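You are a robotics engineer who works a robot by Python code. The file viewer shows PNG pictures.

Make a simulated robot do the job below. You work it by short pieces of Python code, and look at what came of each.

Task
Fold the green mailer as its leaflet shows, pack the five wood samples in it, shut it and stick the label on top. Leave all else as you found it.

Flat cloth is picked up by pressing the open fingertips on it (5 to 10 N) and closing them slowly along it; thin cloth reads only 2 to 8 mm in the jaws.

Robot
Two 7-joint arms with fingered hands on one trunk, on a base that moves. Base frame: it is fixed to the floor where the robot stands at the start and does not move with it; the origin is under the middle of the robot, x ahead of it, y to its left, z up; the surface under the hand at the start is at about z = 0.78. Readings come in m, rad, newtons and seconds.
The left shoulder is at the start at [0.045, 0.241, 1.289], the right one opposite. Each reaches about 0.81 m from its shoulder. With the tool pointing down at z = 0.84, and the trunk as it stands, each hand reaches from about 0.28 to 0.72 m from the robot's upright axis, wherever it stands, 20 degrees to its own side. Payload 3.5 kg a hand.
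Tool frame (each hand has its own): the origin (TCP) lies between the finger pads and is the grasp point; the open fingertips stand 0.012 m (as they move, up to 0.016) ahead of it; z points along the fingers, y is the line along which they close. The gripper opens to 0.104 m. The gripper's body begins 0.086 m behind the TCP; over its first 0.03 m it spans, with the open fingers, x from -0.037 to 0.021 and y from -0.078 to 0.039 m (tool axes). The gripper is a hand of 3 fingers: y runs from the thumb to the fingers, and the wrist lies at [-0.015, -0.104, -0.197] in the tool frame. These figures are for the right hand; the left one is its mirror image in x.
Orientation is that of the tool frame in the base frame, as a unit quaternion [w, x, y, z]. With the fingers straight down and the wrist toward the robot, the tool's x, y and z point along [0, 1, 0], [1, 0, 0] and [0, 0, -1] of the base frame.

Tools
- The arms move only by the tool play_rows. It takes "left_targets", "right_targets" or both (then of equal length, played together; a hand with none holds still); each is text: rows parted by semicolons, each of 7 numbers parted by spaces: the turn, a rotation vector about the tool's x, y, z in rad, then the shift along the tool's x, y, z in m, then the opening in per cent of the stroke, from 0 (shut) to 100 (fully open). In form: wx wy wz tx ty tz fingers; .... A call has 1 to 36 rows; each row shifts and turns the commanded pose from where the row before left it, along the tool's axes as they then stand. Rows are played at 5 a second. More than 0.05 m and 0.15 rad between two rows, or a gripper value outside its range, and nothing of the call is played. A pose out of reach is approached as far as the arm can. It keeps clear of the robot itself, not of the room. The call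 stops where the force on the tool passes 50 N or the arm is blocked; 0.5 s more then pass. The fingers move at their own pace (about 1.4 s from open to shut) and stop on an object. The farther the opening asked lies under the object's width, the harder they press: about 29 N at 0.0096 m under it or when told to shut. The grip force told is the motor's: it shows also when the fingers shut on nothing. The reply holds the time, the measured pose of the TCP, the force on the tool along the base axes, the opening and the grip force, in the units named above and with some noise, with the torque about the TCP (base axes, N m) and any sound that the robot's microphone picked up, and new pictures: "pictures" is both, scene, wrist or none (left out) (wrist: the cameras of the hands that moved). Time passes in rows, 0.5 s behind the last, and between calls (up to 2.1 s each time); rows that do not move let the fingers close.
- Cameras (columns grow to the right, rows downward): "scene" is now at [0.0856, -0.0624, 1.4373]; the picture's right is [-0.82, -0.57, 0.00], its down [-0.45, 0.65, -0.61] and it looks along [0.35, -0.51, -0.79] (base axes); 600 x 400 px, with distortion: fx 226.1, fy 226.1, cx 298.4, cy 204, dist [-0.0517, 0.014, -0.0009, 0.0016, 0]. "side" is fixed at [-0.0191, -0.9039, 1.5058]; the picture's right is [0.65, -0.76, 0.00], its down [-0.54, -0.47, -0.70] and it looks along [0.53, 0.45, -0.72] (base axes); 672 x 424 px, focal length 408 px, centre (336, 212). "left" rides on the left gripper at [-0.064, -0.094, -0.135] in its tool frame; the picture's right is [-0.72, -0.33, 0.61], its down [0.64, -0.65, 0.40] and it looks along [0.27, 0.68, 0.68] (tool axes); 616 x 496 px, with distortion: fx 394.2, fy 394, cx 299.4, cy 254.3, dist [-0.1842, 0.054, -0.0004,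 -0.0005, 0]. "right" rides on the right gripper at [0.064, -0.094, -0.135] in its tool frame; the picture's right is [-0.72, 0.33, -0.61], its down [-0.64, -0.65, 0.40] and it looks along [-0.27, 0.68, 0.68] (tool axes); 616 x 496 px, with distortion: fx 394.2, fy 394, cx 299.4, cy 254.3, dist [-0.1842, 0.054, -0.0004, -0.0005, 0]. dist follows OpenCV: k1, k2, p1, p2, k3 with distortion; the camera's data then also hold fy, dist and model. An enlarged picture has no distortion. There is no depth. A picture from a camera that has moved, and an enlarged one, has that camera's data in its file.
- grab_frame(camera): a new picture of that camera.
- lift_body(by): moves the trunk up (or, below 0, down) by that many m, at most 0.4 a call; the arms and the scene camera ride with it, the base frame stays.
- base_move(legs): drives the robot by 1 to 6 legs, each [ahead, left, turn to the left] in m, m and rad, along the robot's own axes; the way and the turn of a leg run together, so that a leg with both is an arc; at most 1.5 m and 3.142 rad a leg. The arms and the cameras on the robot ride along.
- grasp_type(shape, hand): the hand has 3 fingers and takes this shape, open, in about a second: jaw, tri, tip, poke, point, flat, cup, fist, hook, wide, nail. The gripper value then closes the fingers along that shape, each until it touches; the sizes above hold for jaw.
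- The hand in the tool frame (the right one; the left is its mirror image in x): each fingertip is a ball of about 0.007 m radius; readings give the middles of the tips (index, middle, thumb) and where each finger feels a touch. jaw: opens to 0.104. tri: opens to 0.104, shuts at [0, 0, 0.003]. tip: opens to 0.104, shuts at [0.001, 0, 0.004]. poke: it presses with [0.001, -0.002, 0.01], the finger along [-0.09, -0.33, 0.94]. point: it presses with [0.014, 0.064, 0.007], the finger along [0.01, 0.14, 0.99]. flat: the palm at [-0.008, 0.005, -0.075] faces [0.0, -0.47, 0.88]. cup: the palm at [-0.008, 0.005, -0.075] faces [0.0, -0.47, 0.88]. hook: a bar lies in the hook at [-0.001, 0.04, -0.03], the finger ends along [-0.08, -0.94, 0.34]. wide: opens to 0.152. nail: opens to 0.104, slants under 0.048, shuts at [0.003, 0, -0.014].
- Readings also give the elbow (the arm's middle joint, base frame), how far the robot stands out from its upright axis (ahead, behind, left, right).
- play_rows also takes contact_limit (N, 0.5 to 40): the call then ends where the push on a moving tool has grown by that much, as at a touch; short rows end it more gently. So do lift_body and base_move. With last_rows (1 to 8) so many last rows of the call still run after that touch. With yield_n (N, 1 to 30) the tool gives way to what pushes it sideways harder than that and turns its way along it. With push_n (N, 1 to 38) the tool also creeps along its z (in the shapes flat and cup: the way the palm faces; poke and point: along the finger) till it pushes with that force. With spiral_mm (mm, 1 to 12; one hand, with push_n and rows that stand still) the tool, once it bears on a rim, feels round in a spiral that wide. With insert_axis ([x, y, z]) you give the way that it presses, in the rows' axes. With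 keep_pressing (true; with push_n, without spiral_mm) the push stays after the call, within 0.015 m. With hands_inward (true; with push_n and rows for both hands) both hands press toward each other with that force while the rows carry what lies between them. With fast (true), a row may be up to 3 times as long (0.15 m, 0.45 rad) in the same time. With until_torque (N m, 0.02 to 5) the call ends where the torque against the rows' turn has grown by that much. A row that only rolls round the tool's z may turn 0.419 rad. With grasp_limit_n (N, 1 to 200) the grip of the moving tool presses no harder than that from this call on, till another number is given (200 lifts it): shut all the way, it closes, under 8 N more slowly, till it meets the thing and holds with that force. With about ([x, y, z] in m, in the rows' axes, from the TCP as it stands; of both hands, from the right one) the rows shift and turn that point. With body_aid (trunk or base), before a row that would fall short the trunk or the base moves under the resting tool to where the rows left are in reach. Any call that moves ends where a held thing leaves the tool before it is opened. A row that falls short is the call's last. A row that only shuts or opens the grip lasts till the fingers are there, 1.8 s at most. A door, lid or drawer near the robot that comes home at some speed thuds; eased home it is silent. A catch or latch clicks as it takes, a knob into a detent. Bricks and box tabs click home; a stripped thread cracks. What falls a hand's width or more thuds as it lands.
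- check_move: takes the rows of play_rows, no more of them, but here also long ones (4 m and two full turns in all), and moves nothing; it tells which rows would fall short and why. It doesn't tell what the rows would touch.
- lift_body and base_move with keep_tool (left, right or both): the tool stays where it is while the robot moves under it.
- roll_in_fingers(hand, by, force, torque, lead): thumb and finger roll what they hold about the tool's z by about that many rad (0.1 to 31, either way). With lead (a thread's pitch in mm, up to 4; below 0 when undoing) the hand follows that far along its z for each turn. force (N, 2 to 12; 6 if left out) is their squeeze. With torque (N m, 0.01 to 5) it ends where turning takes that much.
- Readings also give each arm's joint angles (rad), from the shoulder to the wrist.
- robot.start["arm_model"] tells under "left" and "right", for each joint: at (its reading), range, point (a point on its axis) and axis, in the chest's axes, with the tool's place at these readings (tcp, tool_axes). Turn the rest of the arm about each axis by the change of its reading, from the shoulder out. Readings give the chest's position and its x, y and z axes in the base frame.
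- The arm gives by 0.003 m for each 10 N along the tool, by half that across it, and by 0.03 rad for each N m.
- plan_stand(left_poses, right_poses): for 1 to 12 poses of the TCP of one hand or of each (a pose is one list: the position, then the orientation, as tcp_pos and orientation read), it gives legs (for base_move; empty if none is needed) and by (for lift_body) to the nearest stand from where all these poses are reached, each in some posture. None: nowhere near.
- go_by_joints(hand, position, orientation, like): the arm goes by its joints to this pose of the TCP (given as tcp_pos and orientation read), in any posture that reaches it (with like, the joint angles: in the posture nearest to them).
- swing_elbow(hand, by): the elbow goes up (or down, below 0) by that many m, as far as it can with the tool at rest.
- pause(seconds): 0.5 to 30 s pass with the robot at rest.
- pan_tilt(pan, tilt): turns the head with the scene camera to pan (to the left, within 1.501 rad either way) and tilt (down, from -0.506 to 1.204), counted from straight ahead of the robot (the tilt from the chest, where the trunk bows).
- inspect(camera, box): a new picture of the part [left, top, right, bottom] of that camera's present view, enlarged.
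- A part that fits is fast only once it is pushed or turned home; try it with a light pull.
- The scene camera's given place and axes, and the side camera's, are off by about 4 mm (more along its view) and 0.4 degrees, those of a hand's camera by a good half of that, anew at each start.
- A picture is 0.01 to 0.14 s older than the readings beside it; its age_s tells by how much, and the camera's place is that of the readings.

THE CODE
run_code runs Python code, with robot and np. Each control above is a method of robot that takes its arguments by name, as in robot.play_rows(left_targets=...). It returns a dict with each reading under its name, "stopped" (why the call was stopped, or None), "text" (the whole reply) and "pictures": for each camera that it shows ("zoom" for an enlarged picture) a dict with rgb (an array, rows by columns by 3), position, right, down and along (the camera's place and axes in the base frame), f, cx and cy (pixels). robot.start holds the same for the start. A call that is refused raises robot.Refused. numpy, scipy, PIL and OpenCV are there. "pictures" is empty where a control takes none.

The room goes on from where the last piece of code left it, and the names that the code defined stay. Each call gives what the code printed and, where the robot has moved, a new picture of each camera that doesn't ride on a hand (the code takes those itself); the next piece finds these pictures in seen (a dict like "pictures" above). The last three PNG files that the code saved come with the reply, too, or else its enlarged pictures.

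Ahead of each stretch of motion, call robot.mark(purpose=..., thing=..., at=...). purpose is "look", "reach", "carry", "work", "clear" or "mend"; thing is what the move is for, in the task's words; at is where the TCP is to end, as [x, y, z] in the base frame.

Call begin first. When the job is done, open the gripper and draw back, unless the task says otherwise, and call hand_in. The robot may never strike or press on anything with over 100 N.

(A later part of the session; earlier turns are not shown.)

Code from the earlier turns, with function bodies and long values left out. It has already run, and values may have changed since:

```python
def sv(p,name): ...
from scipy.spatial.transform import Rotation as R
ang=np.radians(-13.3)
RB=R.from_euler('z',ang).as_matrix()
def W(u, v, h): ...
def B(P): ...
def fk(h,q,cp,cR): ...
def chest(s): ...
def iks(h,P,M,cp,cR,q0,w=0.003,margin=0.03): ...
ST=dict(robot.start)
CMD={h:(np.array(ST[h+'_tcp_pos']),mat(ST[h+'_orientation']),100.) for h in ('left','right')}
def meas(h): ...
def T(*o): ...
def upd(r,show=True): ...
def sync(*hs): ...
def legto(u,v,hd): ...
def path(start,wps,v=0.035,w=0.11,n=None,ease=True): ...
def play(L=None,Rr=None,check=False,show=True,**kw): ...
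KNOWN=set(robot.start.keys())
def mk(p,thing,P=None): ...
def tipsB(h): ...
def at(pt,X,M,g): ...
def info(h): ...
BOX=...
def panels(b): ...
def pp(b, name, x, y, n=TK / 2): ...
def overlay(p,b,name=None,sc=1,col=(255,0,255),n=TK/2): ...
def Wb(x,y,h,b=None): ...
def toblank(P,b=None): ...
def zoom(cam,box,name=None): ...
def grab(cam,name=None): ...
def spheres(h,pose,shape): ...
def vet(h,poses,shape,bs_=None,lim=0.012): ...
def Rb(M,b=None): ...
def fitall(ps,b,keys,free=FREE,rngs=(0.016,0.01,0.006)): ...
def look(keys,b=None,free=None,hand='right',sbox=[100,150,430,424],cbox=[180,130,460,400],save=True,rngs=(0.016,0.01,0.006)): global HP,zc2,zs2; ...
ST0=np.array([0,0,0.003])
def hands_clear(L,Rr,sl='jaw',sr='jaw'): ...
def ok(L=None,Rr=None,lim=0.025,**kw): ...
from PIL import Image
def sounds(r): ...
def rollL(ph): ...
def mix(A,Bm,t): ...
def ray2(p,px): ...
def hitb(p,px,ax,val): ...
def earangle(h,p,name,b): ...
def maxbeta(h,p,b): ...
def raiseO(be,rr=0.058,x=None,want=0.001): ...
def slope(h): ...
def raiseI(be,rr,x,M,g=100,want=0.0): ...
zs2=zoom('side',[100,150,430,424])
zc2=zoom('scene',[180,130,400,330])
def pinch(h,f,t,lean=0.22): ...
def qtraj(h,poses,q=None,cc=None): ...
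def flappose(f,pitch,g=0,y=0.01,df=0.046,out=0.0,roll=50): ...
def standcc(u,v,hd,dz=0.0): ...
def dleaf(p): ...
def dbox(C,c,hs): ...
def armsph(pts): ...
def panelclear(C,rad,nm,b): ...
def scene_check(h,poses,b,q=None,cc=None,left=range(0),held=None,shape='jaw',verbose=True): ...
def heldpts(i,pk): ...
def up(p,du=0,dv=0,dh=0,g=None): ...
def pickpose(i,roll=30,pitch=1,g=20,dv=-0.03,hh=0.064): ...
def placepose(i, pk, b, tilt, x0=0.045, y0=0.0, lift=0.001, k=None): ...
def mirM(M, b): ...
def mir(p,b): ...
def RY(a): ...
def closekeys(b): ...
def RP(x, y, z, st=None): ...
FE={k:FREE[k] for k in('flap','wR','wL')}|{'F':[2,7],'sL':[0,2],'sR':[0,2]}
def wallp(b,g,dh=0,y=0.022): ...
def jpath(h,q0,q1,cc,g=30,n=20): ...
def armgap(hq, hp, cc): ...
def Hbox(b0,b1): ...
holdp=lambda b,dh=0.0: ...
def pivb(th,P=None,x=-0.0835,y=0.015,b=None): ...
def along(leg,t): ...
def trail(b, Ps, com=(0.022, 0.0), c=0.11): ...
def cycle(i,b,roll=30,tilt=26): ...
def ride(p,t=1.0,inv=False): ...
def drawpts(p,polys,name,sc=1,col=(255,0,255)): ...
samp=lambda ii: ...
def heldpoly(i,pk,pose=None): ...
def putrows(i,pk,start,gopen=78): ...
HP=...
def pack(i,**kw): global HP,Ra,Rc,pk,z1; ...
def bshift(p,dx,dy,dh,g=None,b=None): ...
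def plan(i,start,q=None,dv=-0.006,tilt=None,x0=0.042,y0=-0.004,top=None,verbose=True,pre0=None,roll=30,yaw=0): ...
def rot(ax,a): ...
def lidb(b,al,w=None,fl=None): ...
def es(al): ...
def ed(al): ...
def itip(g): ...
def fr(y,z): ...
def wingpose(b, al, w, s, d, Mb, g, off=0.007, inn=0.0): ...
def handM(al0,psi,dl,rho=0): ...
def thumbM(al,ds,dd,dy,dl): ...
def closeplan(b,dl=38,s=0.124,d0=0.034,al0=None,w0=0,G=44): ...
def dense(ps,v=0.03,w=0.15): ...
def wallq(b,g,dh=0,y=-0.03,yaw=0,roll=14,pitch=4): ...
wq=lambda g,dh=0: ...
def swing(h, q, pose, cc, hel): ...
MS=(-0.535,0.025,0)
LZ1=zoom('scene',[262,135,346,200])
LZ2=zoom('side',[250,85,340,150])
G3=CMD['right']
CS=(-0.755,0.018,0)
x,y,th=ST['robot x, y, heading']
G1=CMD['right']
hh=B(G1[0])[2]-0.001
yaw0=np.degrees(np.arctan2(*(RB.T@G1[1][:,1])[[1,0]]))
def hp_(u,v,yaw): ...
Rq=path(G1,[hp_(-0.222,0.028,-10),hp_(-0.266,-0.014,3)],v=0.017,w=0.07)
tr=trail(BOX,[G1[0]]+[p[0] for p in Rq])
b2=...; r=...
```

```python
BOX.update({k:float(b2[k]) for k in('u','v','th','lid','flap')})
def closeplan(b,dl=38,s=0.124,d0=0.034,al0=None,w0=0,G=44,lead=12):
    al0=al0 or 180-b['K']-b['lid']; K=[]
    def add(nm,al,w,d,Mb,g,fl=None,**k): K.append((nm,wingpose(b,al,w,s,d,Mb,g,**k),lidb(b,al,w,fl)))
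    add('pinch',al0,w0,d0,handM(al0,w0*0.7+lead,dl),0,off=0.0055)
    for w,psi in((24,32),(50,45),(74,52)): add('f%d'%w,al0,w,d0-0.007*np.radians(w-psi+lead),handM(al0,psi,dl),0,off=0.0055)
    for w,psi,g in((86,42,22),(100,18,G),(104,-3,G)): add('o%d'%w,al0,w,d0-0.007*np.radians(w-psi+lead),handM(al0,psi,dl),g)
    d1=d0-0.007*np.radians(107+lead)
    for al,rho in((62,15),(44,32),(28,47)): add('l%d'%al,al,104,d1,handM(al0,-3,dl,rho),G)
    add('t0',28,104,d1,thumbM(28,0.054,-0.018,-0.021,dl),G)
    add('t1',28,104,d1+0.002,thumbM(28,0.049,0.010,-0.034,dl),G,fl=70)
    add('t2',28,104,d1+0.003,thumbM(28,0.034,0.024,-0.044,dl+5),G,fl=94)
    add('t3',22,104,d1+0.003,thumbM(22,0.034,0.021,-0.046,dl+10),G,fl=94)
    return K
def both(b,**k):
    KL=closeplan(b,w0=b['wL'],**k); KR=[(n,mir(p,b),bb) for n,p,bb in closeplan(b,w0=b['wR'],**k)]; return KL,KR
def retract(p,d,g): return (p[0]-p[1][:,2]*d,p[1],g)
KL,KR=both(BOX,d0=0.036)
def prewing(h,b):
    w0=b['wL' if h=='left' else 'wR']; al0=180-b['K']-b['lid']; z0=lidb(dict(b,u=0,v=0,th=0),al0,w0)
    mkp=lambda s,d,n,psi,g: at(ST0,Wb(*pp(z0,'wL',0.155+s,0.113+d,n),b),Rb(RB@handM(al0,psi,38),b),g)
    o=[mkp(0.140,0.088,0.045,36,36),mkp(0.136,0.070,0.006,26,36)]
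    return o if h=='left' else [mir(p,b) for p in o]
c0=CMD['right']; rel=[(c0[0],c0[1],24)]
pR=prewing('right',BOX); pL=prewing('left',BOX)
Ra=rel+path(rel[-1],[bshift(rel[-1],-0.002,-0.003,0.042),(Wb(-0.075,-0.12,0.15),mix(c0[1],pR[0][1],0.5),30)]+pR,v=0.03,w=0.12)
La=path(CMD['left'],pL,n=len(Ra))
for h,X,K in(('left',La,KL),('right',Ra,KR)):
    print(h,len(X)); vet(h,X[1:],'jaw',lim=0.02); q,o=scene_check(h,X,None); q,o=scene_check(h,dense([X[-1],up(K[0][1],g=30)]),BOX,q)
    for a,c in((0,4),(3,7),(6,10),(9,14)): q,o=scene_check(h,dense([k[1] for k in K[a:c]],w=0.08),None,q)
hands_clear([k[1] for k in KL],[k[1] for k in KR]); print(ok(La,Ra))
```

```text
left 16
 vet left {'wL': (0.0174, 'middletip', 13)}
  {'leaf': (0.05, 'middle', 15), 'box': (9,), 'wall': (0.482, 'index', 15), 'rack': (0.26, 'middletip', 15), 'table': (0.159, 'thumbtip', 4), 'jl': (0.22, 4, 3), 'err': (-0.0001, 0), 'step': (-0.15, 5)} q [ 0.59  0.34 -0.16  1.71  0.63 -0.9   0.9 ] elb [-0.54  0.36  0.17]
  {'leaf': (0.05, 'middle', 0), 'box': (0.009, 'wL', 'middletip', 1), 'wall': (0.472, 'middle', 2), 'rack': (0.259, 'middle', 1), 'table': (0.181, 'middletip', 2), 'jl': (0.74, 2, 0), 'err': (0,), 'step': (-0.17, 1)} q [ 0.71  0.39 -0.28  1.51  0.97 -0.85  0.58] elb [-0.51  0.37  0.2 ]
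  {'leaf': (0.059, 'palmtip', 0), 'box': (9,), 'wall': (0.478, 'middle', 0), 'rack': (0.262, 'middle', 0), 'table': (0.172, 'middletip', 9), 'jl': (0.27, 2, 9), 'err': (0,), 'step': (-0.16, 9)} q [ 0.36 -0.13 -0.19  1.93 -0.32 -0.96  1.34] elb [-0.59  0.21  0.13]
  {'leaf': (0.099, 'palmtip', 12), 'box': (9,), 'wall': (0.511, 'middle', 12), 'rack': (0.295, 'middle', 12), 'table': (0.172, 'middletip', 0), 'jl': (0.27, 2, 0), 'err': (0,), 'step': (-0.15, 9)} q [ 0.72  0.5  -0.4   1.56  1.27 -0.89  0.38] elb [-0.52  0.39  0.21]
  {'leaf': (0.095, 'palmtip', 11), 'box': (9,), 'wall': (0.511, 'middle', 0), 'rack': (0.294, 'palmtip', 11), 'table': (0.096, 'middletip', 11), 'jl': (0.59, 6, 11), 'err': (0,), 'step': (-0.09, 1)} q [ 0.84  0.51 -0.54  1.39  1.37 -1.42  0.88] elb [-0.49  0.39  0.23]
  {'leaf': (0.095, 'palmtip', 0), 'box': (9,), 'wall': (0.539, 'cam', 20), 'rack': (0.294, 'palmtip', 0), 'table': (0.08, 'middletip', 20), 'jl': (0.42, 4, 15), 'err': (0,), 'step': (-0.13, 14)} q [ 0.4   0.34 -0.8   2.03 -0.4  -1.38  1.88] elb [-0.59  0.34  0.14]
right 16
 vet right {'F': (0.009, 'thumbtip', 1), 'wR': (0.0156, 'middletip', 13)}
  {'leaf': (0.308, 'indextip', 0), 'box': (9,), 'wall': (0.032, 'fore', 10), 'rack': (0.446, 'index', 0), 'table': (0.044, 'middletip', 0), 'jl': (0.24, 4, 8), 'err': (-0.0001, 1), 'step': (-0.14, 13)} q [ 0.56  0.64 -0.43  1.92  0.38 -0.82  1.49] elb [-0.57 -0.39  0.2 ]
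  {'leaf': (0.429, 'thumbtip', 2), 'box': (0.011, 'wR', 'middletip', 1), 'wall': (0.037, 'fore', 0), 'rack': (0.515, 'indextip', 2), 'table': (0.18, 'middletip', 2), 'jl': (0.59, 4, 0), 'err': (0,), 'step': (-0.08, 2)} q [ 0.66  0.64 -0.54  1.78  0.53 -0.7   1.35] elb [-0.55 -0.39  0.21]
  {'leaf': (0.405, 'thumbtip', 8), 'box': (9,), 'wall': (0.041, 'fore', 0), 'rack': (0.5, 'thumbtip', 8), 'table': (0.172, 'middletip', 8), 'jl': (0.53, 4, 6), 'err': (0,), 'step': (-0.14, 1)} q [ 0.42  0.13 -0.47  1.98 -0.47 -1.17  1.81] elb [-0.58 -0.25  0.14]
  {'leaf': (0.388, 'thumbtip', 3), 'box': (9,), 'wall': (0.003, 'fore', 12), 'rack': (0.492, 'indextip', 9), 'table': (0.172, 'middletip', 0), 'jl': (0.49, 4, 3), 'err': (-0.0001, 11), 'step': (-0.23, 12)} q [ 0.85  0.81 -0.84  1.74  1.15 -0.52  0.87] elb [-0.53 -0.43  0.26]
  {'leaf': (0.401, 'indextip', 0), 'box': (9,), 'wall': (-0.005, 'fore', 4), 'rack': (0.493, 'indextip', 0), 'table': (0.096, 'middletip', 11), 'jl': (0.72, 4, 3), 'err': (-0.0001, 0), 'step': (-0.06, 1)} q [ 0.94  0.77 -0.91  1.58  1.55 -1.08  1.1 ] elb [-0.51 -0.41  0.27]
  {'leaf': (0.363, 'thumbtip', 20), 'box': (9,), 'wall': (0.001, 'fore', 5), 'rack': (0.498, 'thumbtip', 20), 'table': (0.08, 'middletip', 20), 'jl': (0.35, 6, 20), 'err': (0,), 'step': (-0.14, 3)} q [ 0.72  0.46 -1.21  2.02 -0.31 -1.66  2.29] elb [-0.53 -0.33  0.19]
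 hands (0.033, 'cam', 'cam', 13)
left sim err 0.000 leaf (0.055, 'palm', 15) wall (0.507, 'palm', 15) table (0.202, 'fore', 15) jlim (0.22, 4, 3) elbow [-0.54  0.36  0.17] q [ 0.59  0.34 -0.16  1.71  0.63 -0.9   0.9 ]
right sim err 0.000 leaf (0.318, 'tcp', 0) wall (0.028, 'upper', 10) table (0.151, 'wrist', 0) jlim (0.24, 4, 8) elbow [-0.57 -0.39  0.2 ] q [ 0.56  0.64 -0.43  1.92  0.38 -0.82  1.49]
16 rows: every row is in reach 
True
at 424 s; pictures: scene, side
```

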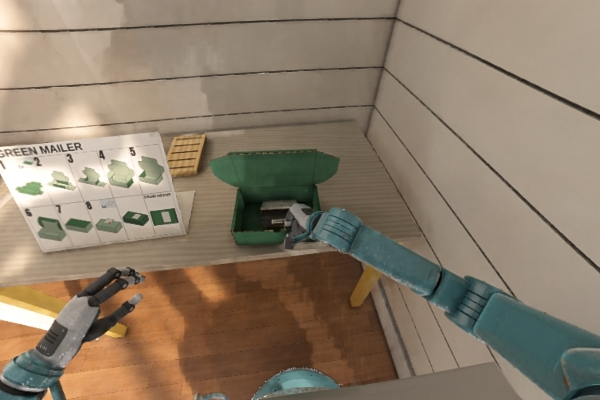

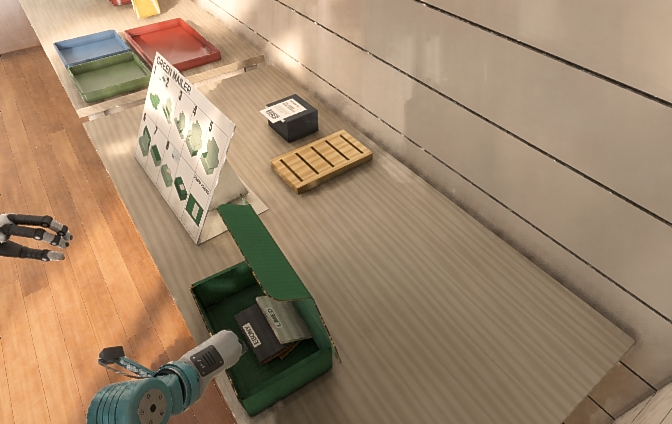

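```python
qR=np.array(ST['right_joint angles']); cc=chest(ST); print(qR,B(ST['right_elbow']))
full=lambda X,K: X+dense([X[-1],up(K[0][1],g=30)]+[k[1] for k in K],w=0.08)
FR=full(Ra,KR)
def swingq(h,q,pose,cc,amt):
    q=q.copy()
    for _ in range(int(abs(amt)/0.02)):
        p,m,pts,axs=fk(h,q,*cc); J=np.vstack([np.cross(axs,p-pts).T,axs.T]); nv=np.linalg.svd(J)[2][-1]; de=(B(fk(h,q+1e-3*nv,*cc)[2][3])[1]-B(pts[3])[1])*(1 if h=='right' else -1)
        q,_,_=iks(h,pose[0],pose[1],*cc,q+0.02*np.sign(amt)*np.sign(de)*nv)
    return q
for amt in(0,0.2,0.3,0.4,0.5,0.6):
    q=swingq('right',qR,c0,cc,amt); print(amt,q.round(2),B(fk('right',q,*cc)[2][3]).round(3)); Q,E=qtraj('right',FR,q); print('    min v',E[:,1].min().round(3),'min q2',Q[:,1].min().round(2),'max q7',Q[:,6].max().round(2),'min h',E[:,2].min().round(2),'max v',E[:,1].max().round(2))
print('at pre-wing')
Q,E=qtraj('right',Ra,qR); print(E.round(2).tolist())
for amt in(0.3,0.45,0.6):
    q=swingq('right',Q[-1],Ra[-1],cc,amt); print(amt,q.round(2),B(fk('right',q,*cc)[2][3]).round(3)); Q2,E2=qtraj('right',FR[len(Ra):],q); print('    min v',E2[:,1].min().round(3),'min q2',Q2[:,1].min().round(2))
```

```text
[ 0.611  0.414 -0.908  1.908  0.206 -1.15   1.089] [-0.54655547 -0.32125126  0.1736    ]
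0 [ 0.61  0.41 -0.91  1.91  0.21 -1.15  1.09] [-0.545 -0.323  0.172]
    min v -0.435 min q2 0.14 max q7 2.35 min h 0.14 max v -0.25
0.2 [ 0.52  0.35 -0.8   1.92  0.18 -1.17  0.97] [-0.563 -0.306  0.156]
    min v -0.415 min q2 0.01 max q7 2.18 min h 0.13 max v -0.21
0.3 [ 0.48  0.31 -0.74  1.92  0.17 -1.18  0.91] [-0.571 -0.296  0.149]
    min v -0.403 min q2 -0.06 max q7 2.11 min h 0.13 max v -0.2
0.4 [ 0.45  0.27 -0.69  1.92  0.15 -1.19  0.85] [-0.58  -0.285  0.143]
    min v -0.389 min q2 -0.13 max q7 2.03 min h 0.13 max v -0.18
0.5 [ 0.41  0.23 -0.64  1.92  0.14 -1.2   0.78] [-0.588 -0.273  0.137]
    min v -0.374 min q2 -0.19 max q7 1.95 min h 0.13 max v -0.16
0.6 [ 0.38  0.18 -0.59  1.92  0.12 -1.21  0.72] [-0.596 -0.261  0.132]
    min v -0.358 min q2 -0.26 max q7 1.87 min h 0.12 max v -0.14
at pre-wing
[[-0.55, -0.32, 0.17], [-0.54, -0.32, 0.17], [-0.54, -0.33, 0.18], [-0.53, -0.33, 0.18], [-0.55, -0.34, 0.18], [-0.56, -0.35, 0.17], [-0.58, -0.37, 0.18], [-0.6, -0.38, 0.18], [-0.61, -0.39, 0.18], [-0.62, -0.4, 0.18], [-0.62, -0.4, 0.18], [-0.61, -0.39, 0.18], [-0.61, -0.38, 0.17], [-0.59, -0.39, 0.18], [-0.57, -0.39, 0.2], [-0.57, -0.39, 0.2]]
0.3 [ 0.49  0.5  -0.28  1.92  0.41 -0.88  1.29] [-0.572 -0.36   0.175]
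    min v -0.411 min q2 -0.01
0.45 [ 0.47  0.43 -0.21  1.92  0.42 -0.91  1.2 ] [-0.573 -0.342  0.165]
    min v -0.397 min q2 -0.09
0.6 [ 0.46  0.34 -0.14  1.92  0.42 -0.95  1.09] [-0.574 -0.32   0.155]
    min v -0.378 min q2 -0.18
at 424 s; pictures: none, as the robot has not moved
```

```python
mk('reach','green mailer',Ra[-1][0]); r=upd(robot.swing_elbow(hand='right',by=-0.036)); print(ST['right_joint angles'])
Q,E=qtraj('right',FR); print('min v',E[:,1].min().round(3),'min q2',Q[:,1].min().round(2))
if E[:,1].min()>-0.395 and ok(La,Ra):
    r=play(La,Ra); sounds(r); print(ST['left_joint angles'],ST['right_joint angles'])
    zs2=zoom('side',[150,150,420,400]); zc2=zoom('scene',[190,120,370,260]); HP=grab('right'); HL=grab('left')
    overlay(zc2,BOX,'a.png',1.5); overlay(HP,BOX,'b.png'); overlay(HL,BOX,'c.png')
```

```text
t 424.6 stopped: None
left B [-0.4178  0.3009  0.1492] F [-0.2  0.1  0.4] w 0.0293 gf 0.1 elb [-0.84  0.49  0.3 ]
right B [-0.2652 -0.0124  0.0564] F [ 0.8 -0.8  0.4] w 0.0009 gf 22.2 elb [-0.59 -0.28  0.14]
[0.429, 0.239, -0.654, 1.908, 0.148, -1.199, 0.808]
min v -0.38 min q2 -0.17
left sim err 0.000 leaf (0.055, 'palm', 15) wall (0.507, 'palm', 15) table (0.202, 'fore', 15) jlim (0.22, 4, 3) elbow [-0.54  0.36  0.17] q [ 0.59  0.34 -0.16  1.71  0.63 -0.9   0.9 ]
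right sim err 0.000 leaf (0.318, 'tcp', 0) wall (0.105, 'upper', 15) table (0.151, 'wrist', 0) jlim (0.24, 4, 8) elbow [-0.57 -0.32  0.16] q [ 0.46  0.35 -0.14  1.92  0.42 -0.95  1.1 ]
16 rows: every row is in reach 
t 428.1 stopped: None
left B [-0.1113  0.1941  0.2115] F [-0.3  0.9  0.1] w 0.0354 gf 0.2 elb [-0.53  0.35  0.18]
right B [-0.1461 -0.1732  0.2077] F [-0.2  0.1 -0.2] w 0.0352 gf 0.0 elb [-0.57 -0.32  0.15]
>> ["left joints allow a turn about the tool's z of: [0.524, -2.443]", "right joints allow a turn about the tool's z of: [1.396, -0.698]"]
[]
[0.6, 0.34, -0.161, 1.703, 0.634, -0.904, 0.885] [0.459, 0.332, -0.127, 1.913, 0.433, -0.958, 1.077]
at 428 s; pictures: scene, side, a.png, b.png, c.png
```

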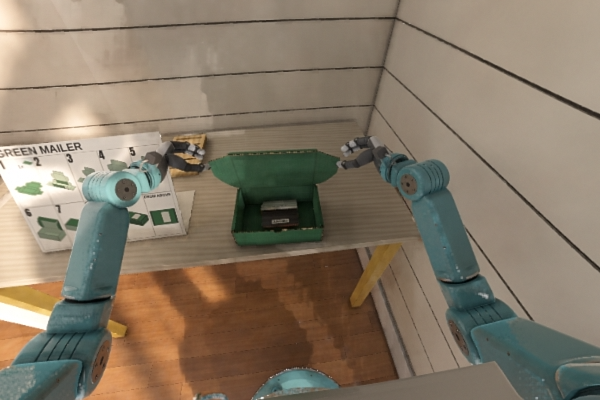

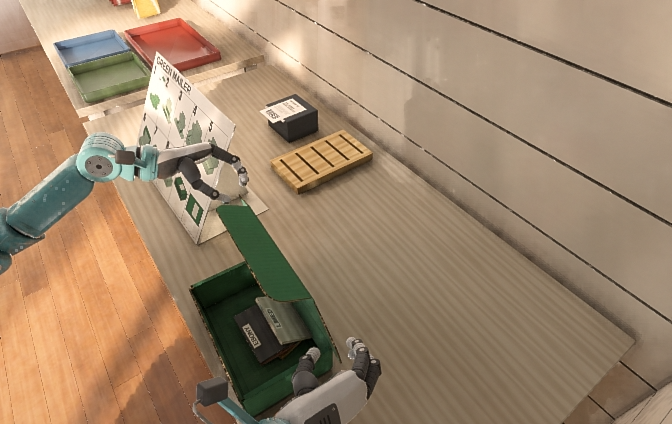

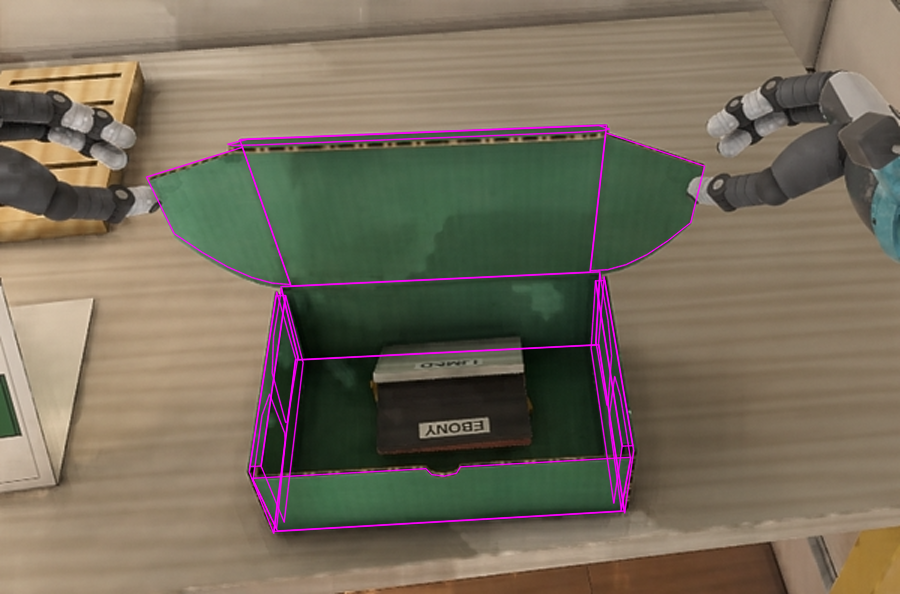

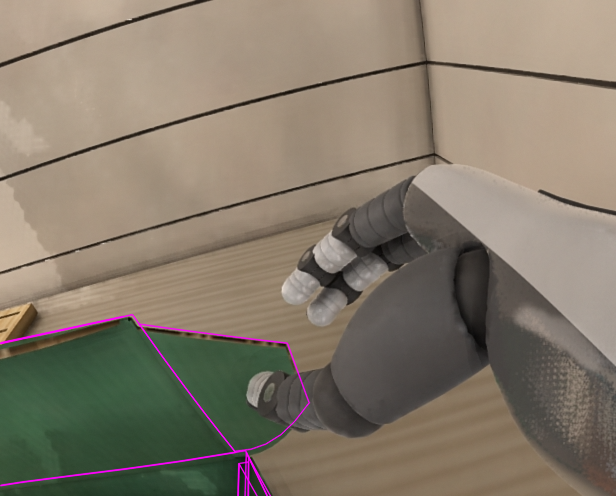

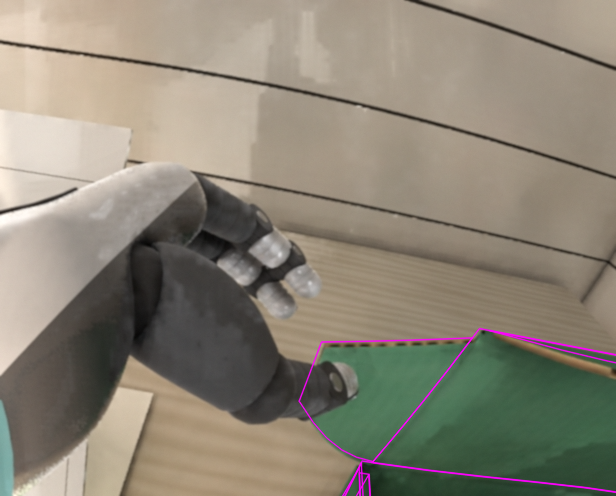

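```python
b2=fitall([zs2,zc2,HP,HL],BOX,('u','v','th','lid','flap','wL','wR'),free=FE,rngs=(0.005,0.004,0.003))
b3=fitall([zs2,zc2,HP,HL],b2,('u','v','th','lid','flap','wL','wR','K','F'),free=FE,rngs=(0.004,0.003))
print('corner L',T((HL,321,343),(zc2,(148+0.5)/1.5,(178+0.5)/1.5)),pp(b2,'wL',0.279,0.179).round(4))
print('corner R',T((HP,287,344),(zc2,(704+0.5)/1.5,(166+0.5)/1.5)),pp(b2,'wR',0.279,-0.179).round(4))
za=zoom('scene',[222,170,262,250]); zb=zoom('scene',[296,170,336,250]); 
im=np.hstack([overlay(za,b2)[:,200:400],overlay(zb,b2)[:,200:400],za['rgb'][:,200:400],zb['rgb'][:,200:400]]); Image.fromarray((255*(im/255.)**0.7).astype(np.uint8)).resize((1400,693)).save('a.png'); overlay(zs2,b2,'b.png',1.4)
```

```text
{'u': -0.1825, 'v': 0.0124, 'th': -3.358, 'lid': 14.915, 'flap': 49.888, 'wL': 0.6195, 'wR': 11.1435} n 89 rms mm 0.39
{'u': -0.1821, 'v': 0.0121, 'th': -3.1065, 'lid': 12.6065, 'flap': 49.4375, 'wL': -1.0219, 'wR': 10.9825, 'K': 86.1867, 'F': 85.5922} n 93 rms mm 0.48
corner L (array([-0.1023,  0.1867,  0.1961]), array([0.5, 0.3])) [-0.1064  0.1872  0.1989]
corner R (array([-0.1392, -0.1683,  0.1975]), array([0.3, 0.1])) [-0.1391 -0.1682  0.197 ]
at 428 s; pictures: a.png, b.png
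```

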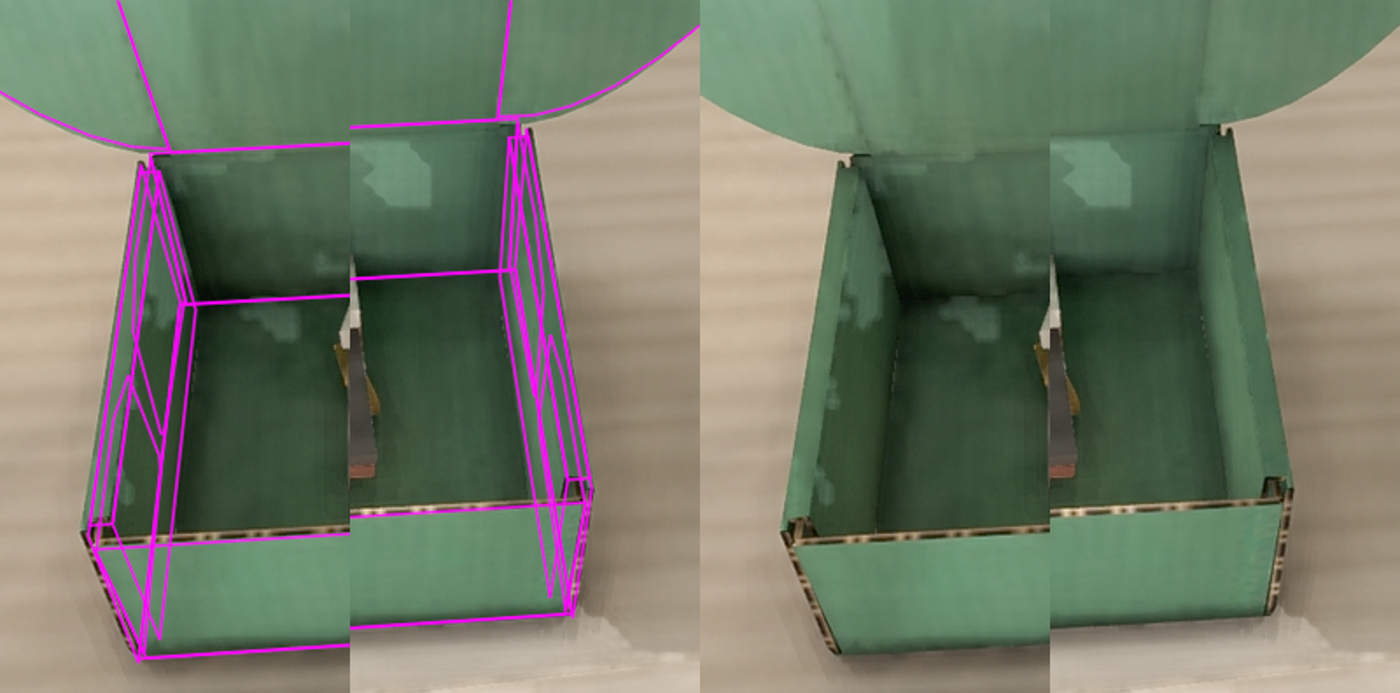

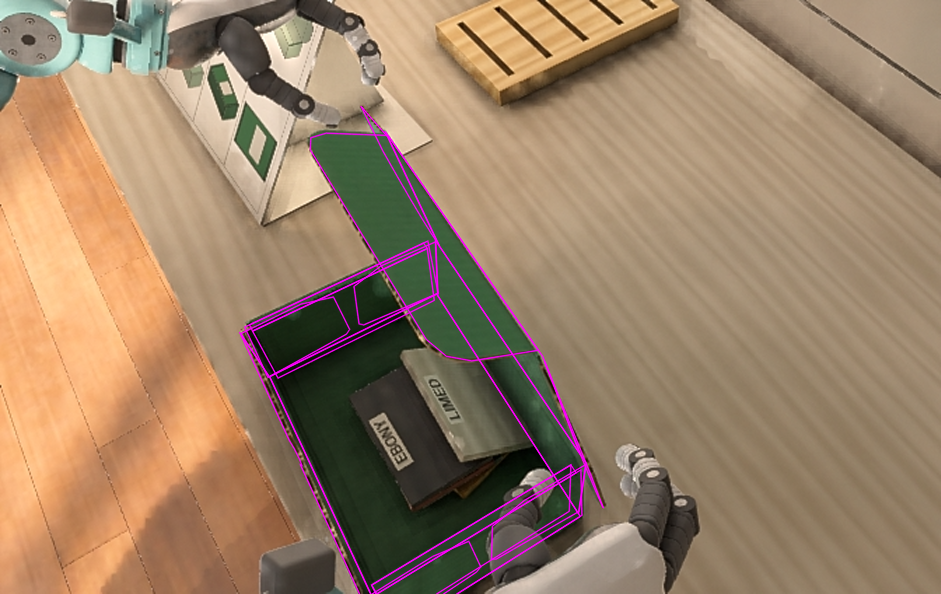

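```python
BOX.update(u=-0.1823,v=0.0123,th=-3.3,K=85.0,lid=13.7,flap=49.6,wL=0.0,wR=11.0,F=85.5); bW=dict(BOX)
KL,KR=both(bW,d0=0.036)
def inward(h,p,d): return (p[0]-(1 if h=='left' else -1)*d*(Wb(0,1,0,bW)-Wb(0,0,0,bW)),p[1],p[2])
La=path(CMD['left'],[up(KL[0][1],g=22)],n=6)+[KL[0][1]]; Ra=path(CMD['right'],[up(KR[0][1],g=22)],n=6)+[KR[0][1]]
vet('left',La[:-1],'jaw',lim=0.008); vet('right',Ra[:-1],'jaw',lim=0.008)
FK=dict(FE)
def look4(keys,b,sbox=[150,150,420,400],cbox=[190,120,370,260],rngs=(0.01,0.006,0.004),free=None):
    global zs2,zc2,HP,HL
    zs2=zoom('side',sbox); zc2=zoom('scene',cbox); HP=grab('right'); HL=grab('left')
    b2=fitall([zs2,zc2,HP,HL],b,keys,free=free or FK,rngs=rngs) if keys else b
    show4(b2); return b2
def show4(b2):
    overlay(zc2,b2,'a.png',1.5); Image.fromarray((255*(np.hstack([overlay(HL,b2),overlay(HP,b2)])/255.)**0.75).astype(np.uint8)).save('b.png'); overlay(zs2,b2,'c.png',1.3)
if ok(La,Ra):
    mk('reach','green mailer',Ra[-1][0]); r=play(La,Ra,grasp_limit_n=22); sounds(r)
    if not r['stopped'] and len(r.get('left_touch',[]))>=2 and len(r.get('right_touch',[]))>=2:
        Lf=path(KL[0][1],[inward('left',KL[i][1],c) for i,c in((1,0.001),(2,0.002),(3,0.002))],n=12); Rf=path(KR[0][1],[inward('right',KR[i][1],c) for i,c in((1,0.001),(2,0.002),(3,0.002))],n=12)
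        if ok(Lf,Rf):
            mk('work','green mailer',Rf[-1][0]); r=play(Lf,Rf); sounds(r); info('left'); info('right')
            b2=look4(('u','v','th','lid','wL','wR'),KL[3][2])
```

```text
vet left {'wL': (0.0071, 'middletip', 5)}
 vet right {'wR': (0.0078, 'middletip', 5)}
left sim err 0.000 leaf (0.053, 'palm', 1) wall (0.486, 'palm', 5) table (0.195, 'fore', 5) jlim (0.74, 2, 0) elbow [-0.51  0.36  0.19] q [ 0.71  0.38 -0.26  1.52  0.94 -0.88  0.6 ]
right sim err 0.000 leaf (0.436, 'tcp', 5) wall (0.109, 'upper', 0) table (0.201, 'fore', 5) jlim (0.6, 4, 0) elbow [-0.55 -0.32  0.16] q [ 0.53  0.34 -0.21  1.79  0.54 -0.9   0.98]
7 rows: every row is in reach 
t 431.4 stopped: None
left B [-0.1077  0.1629  0.1951] F [-0.8 -2.3  0. ] w 0.0004 gf 21.7 elb [-0.51  0.36  0.19]
right B [-0.132  -0.1434  0.1955] F [0.8 3.8 2.1] w 0.001 gf 22.5 elb [-0.55 -0.31  0.16]
>> ['left_touch: [[-0.0058, -0.0011, 0.0029], [0.0107, 0.0012, 0.0032], [-0.0008, -0.0029, 0.0033]]', 'right_touch: [[0.0018, 0.0007, 0.0022], [-0.01, 0.0028, 0.0027], [-0.0001, -0.0026, 0.0023]]', "left joints allow a turn about the tool's z of: [1.222, -2.094]", "right joints allow a turn about the tool's z of: [2.793, -0.524]"]
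[]
left sim err 0.000 leaf (0.057, 'palm', 0) wall (0.488, 'palm', 0) table (0.194, 'fore', 1) jlim (0.26, 2, 11) elbow [-0.59  0.21  0.13] q [ 0.37 -0.15 -0.2   1.93 -0.34 -0.99  1.35]
right sim err 0.000 leaf (0.409, 'tcp', 11) wall (0.112, 'upper', 0) table (0.201, 'fore', 0) jlim (0.22, 2, 11) elbow [-0.61 -0.16  0.13] q [ 0.32 -0.18 -0.22  1.97 -0.49 -1.02  1.43]
12 rows: every row is in reach 
t 434.4 stopped: None
left B [-0.1439  0.1389  0.191 ] F [0.  7.2 2.1] w 0.0 gf 22.3 elb [-0.57  0.29  0.14]
right B [-0.1598 -0.1192  0.191 ] F [-0.6 -6.8 -1.2] w 0.0006 gf 22.2 elb [-0.59 -0.23  0.13]
>> ['left_touch: [[-0.0073, 0.0006, 0.0051], [0.0117, -0.0011, 0.0028], [-0.0014, -0.0028, 0.002]]', 'right_touch: [[0.0091, 0.0028, 0.0037], [-0.0079, 0.0002, 0.0073], [0.0027, -0.002, 0.0007]]', "left joints allow a turn about the tool's z of: [6.109, -1.92]", "right joints allow a turn about the tool's z of: [0.524, -6.283]"]
[]
tips [[-0.136, 0.1384, 0.1943], [-0.1441, 0.1443, 0.1809], [-0.1472, 0.1317, 0.1906]] tool [[-0.0057, 0.005, 0.004], [0.0108, 0.0031, 0.0023], [-0.0014, -0.0076, 0.0017]] T [-0.04 -0.03  0.11]
tips [[-0.1497, -0.12, 0.198], [-0.1592, -0.1252, 0.1811], [-0.1595, -0.1112, 0.1926]] tool [[0.0096, 0.0068, 0.0034], [-0.0103, 0.0043, 0.003], [0.0043, -0.0064, 0.0028]] T [ 0.03  0.06 -0.16]
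{'u': -0.1794, 'v': 0.0095, 'th': -3.1571, 'lid': 14.9186, 'wL': 64.5474, 'wR': 72.7469} n 82 rms mm 0.81
at 435 s; pictures: scene, side, a.png, b.png, c.png
```

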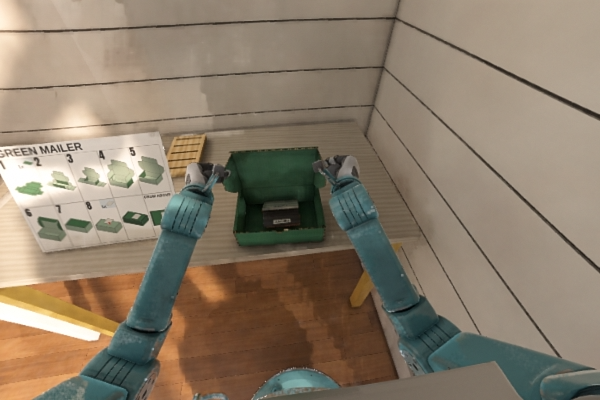

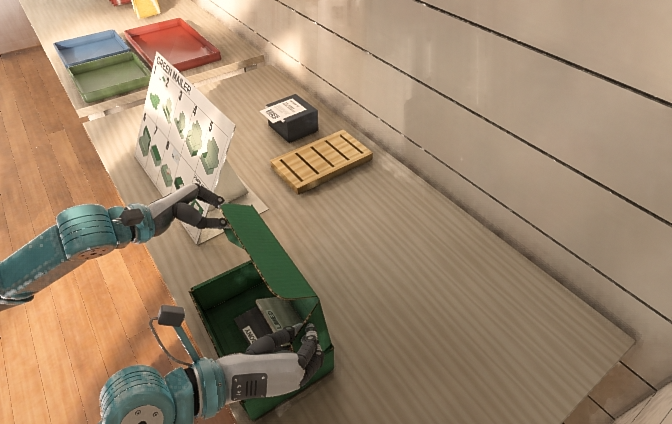

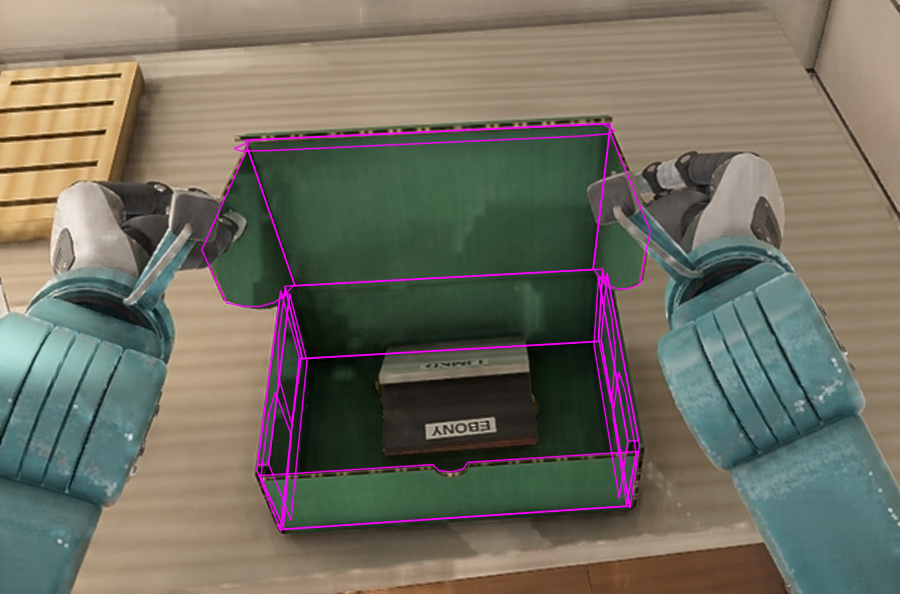

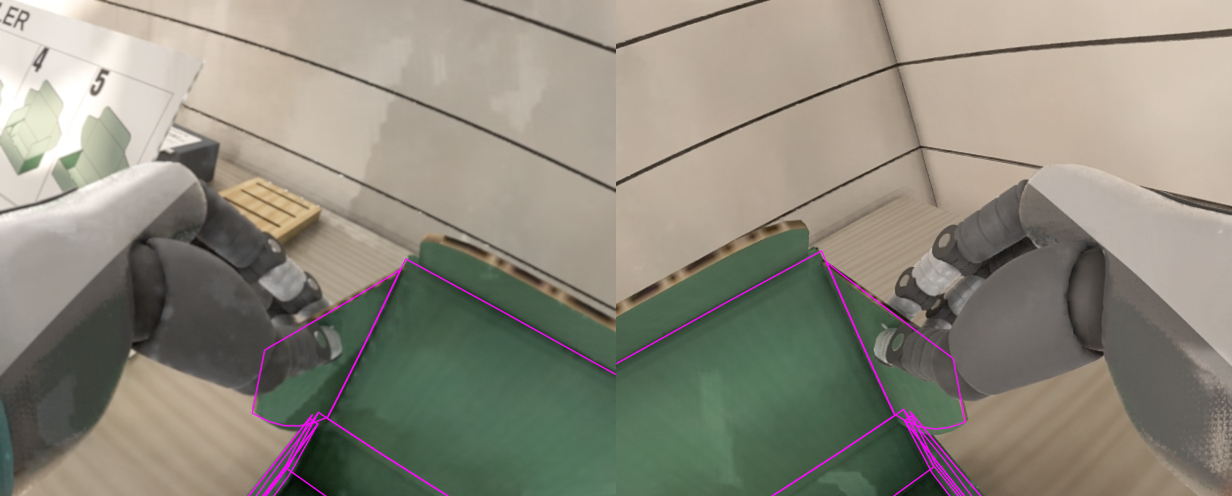

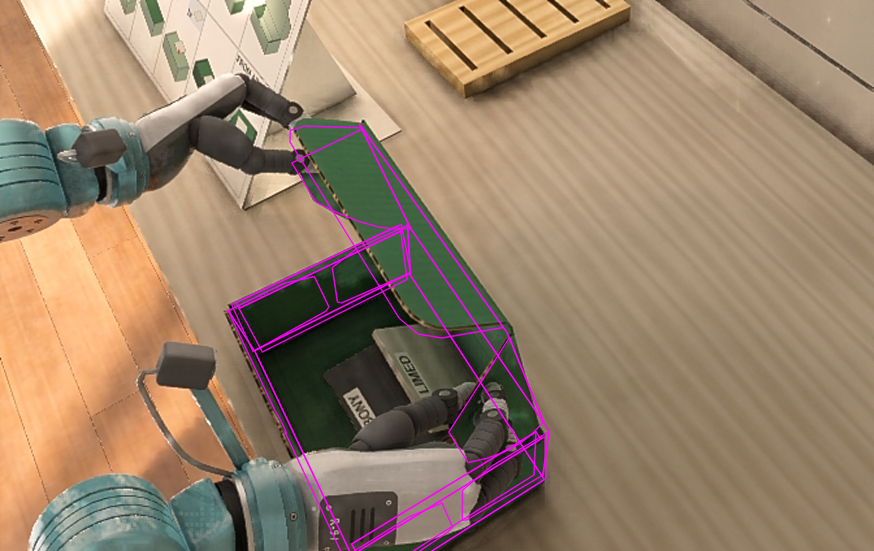

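```python
b3=fitall([zs2,zc2,HP,HL],dict(b2,flap=44),('u','v','th','lid','flap','wL','wR'),free=FE,rngs=(0.008,0.005,0.003))
b4=fitall([zs2,zc2,HP,HL],b3,('u','v','th','lid','flap','wL','wR','K'),free=FE,rngs=(0.004,0.003))
def onwing(h,b):
    H=np.linalg.inv(panels(b)['wL' if h=='left' else 'wR'][0]); o=[]
    for t in tipsB(h):
        x=(H@np.r_[t,1])[:3]; o.append([round(x[0]-0.155,4),round(abs(x[1])-0.113,4),round(x[2],4)])
    return np.array(o)
for h in('left','right'): print(h,onwing(h,b3).tolist(),onwing(h,b4).tolist(), 'cmd-meas',(RB.T@(CMD[h][0]-meas(h)[0])).round(4))
show4(b3)
```

```text
{'u': -0.1795, 'v': 0.0096, 'th': -3.062, 'lid': 14.6745, 'flap': 41.9368, 'wL': 64.7336, 'wR': 72.272} n 79 rms mm 0.57
{'u': -0.1785, 'v': 0.0099, 'th': -3.5253, 'lid': 10.2585, 'flap': 43.8715, 'wL': 65.2024, 'wR': 72.7207, 'K': 88.1287} n 74 rms mm 0.44
left [[0.1242, 0.0335, -0.003], [0.1124, 0.0454, -0.0035], [0.1223, 0.0406, 0.0084]] [[0.1229, 0.0342, -0.0029], [0.1109, 0.0458, -0.0035], [0.1208, 0.0412, 0.0085]] cmd-meas [-0.0018 -0.004  -0.    ]
right [[0.1278, 0.031, -0.0046], [0.1127, 0.0441, -0.0064], [0.1242, 0.039, 0.0066]] [[0.1263, 0.0299, -0.0053], [0.1109, 0.0426, -0.0074], [0.1224, 0.0379, 0.0058]] cmd-meas [-0.0003  0.0056 -0.    ]
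at 435 s; pictures: a.png, b.png, c.png
```

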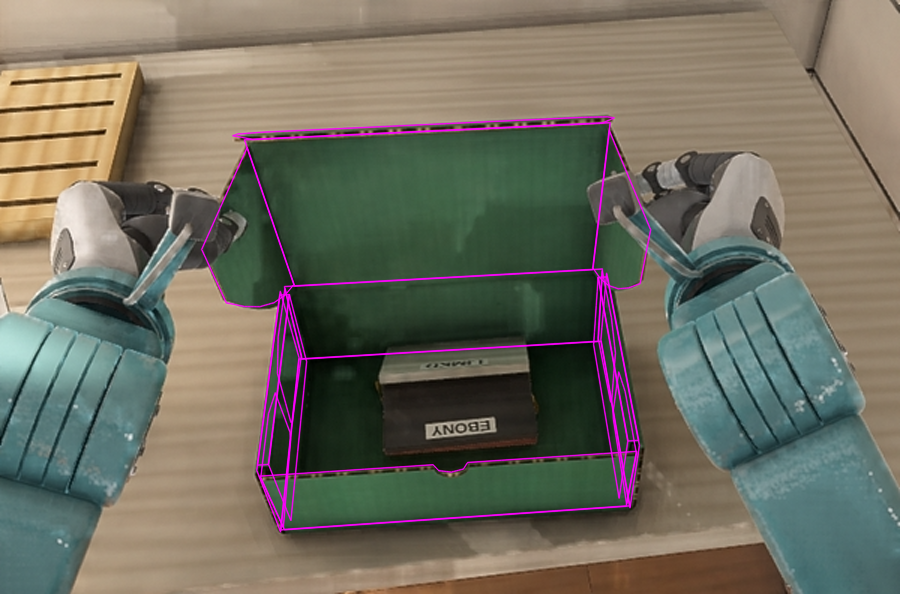

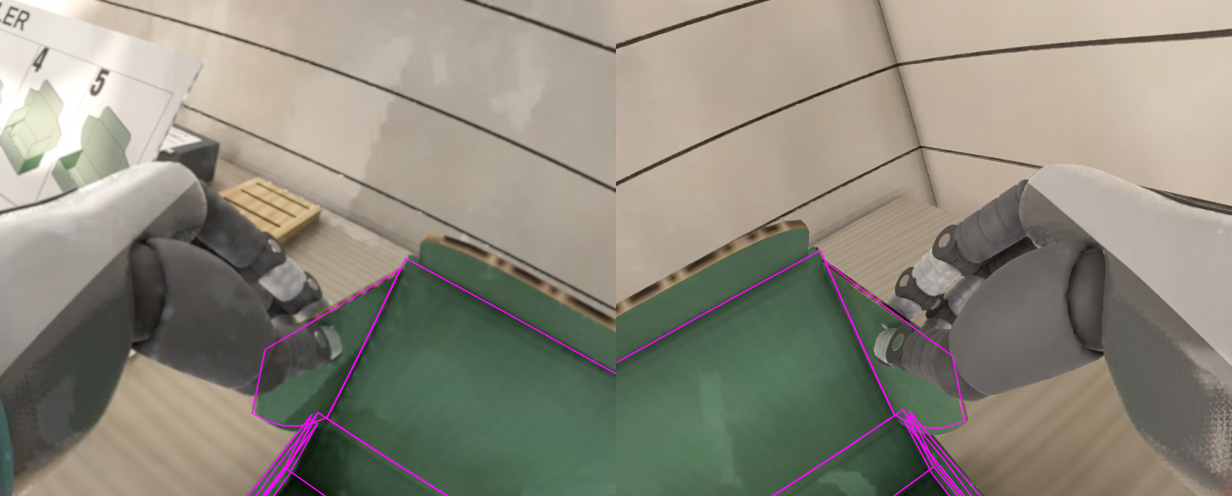

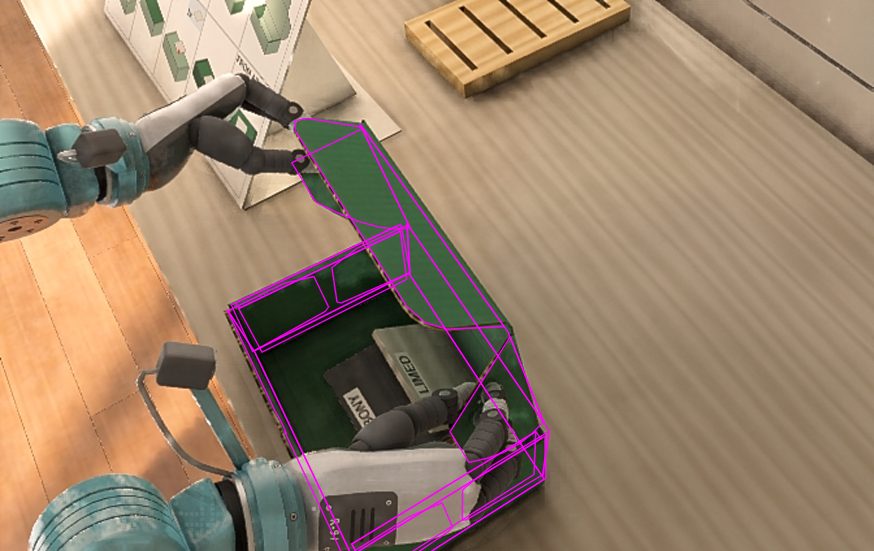

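```python
bW=dict(BOX,u=-0.179,v=0.0097,th=-3.2,K=86.5,lid=12.5,flap=44); AL0=81.0; S0=0.124; DLT=38; GG=44
def pad(al,w,d,Mb,g,inn=0.004,s=None,b=None):
    b=b or bW; p=wingpose(b,al,w,s or S0,d,Mb,g,off=0.006,inn=inn); return p,mir(p,b)
dd=lambda w,psi: 0.033-0.006*np.radians((w-68)+(52-psi))
ks_=[(76,50,7,0.0035),(88,41,22,0.0035),(100,19,40,0.004),(104,-2,GG,0.004)]
PP=[pad(AL0,w,dd(w,psi),handM(AL0,psi,DLT),g,inn) for w,psi,g,inn in ks_]
Lo=path(CMD['left'],[p[0] for p in PP],n=15); Ro=path(CMD['right'],[p[1] for p in PP],n=15)
def gfix(X,G):
    # same index-tip path, with the opening stepped evenly
    o=[]
    for (P,M,g),g2 in zip(X,G): o.append((P+M@(itip(g)-itip(g2)),M,g2))
    return o
G=[min(GG,4*(i+1)) for i in range(15)]; print([round(p[2]) for p in Lo])
Lo=gfix(Lo,G); Ro=gfix(Ro,G)
ws=np.interp([p[2] for p in path((np.zeros(3),CMD['left'][1],68),[(np.zeros(3),p[0][1],k[0]) for p,k in zip(PP,ks_)],n=15)],[0,200],[0,200])
for i in range(0,15,2):
    bb=lidb(bW,AL0,ws[i]); C,rad,nm=spheres('left',inward('left',Lo[i],-0.004),'jaw'); m=np.array([not n.startswith('index') for n in nm]); print(i,round(ws[i]),panelclear(C[m],rad[m],[n for n in nm if not n.startswith('index')],bb),end=' | ')
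print(); scene_check('left',Lo,None); scene_check('right',Ro,None)
if ok(Lo,Ro):
    mk('work','green mailer',Ro[-1][0]); r=play(Lo+[Lo[-1]],Ro+[Ro[-1]]); sounds(r); info('left'); info('right')
    if not r['stopped']: CMD['left'],CMD['right']=Lo[-1],Ro[-1]
    b2=look4(('u','v','th','lid','flap','wL','wR'),lidb(bW,AL0,102))
    for h in('left','right'): print(h,onwing(h,b2).tolist())
```

```text
[3, 10, 16, 23, 26, 30, 33, 37, 40, 41, 42, 43, 43, 44, 44]
0 72 (-0.0, 'wL', 'thumb') | 2 83 (-0.001, 'wL', 'thumb') | 4 91 (-0.005, 'wL', 'thumb') | 6 96 (-0.002, 'wL', 'thumbtip') | 8 100 (0.004, 'wL', 'thumbtip') | 10 102 (0.007, 'wL', 'middletip') | 12 103 (0.008, 'wL', 'middletip') | 14 104 (0.008, 'wL', 'middletip') | 
  {'leaf': (0.108, 'palmtip', 14), 'box': (9,), 'wall': (0.515, 'middle', 14), 'rack': (0.301, 'middle', 13), 'table': (0.172, 'middletip', 1), 'jl': (0.54, 2, 0), 'err': (-0.0002, 14), 'step': (-0.2, 12)} q [ 0.88  0.71 -0.79  1.6   1.36 -0.61  0.59] elb [-0.51  0.44  0.25]
  {'leaf': (0.389, 'thumbtip', 4), 'box': (9,), 'wall': (0.021, 'fore', 14), 'rack': (0.49, 'indextip', 10), 'table': (0.172, 'middletip', 1), 'jl': (0.47, 2, 0), 'err': (-0.0002, 14), 'step': (-0.17, 12)} q [ 0.75  0.73 -0.67  1.73  1.12 -0.64  0.81] elb [-0.54 -0.41  0.24]
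left sim err 0.000 leaf (0.105, 'palm', 14) wall (0.524, 'palm', 14) table (0.203, 'fore', 0) jlim (0.54, 2, 0) elbow [-0.51  0.44  0.25] q [ 0.88  0.71 -0.79  1.6   1.36 -0.61  0.59]
right sim err 0.000 leaf (0.397, 'tcp', 7) wall (0.017, 'upper', 14) table (0.206, 'wrist', 0) jlim (0.47, 2, 0) elbow [-0.54 -0.41  0.24] q [ 0.75  0.73 -0.67  1.73  1.12 -0.64  0.81]
15 rows: every row is in reach NOT GOOD
at 435 s; pictures: scene, side
```

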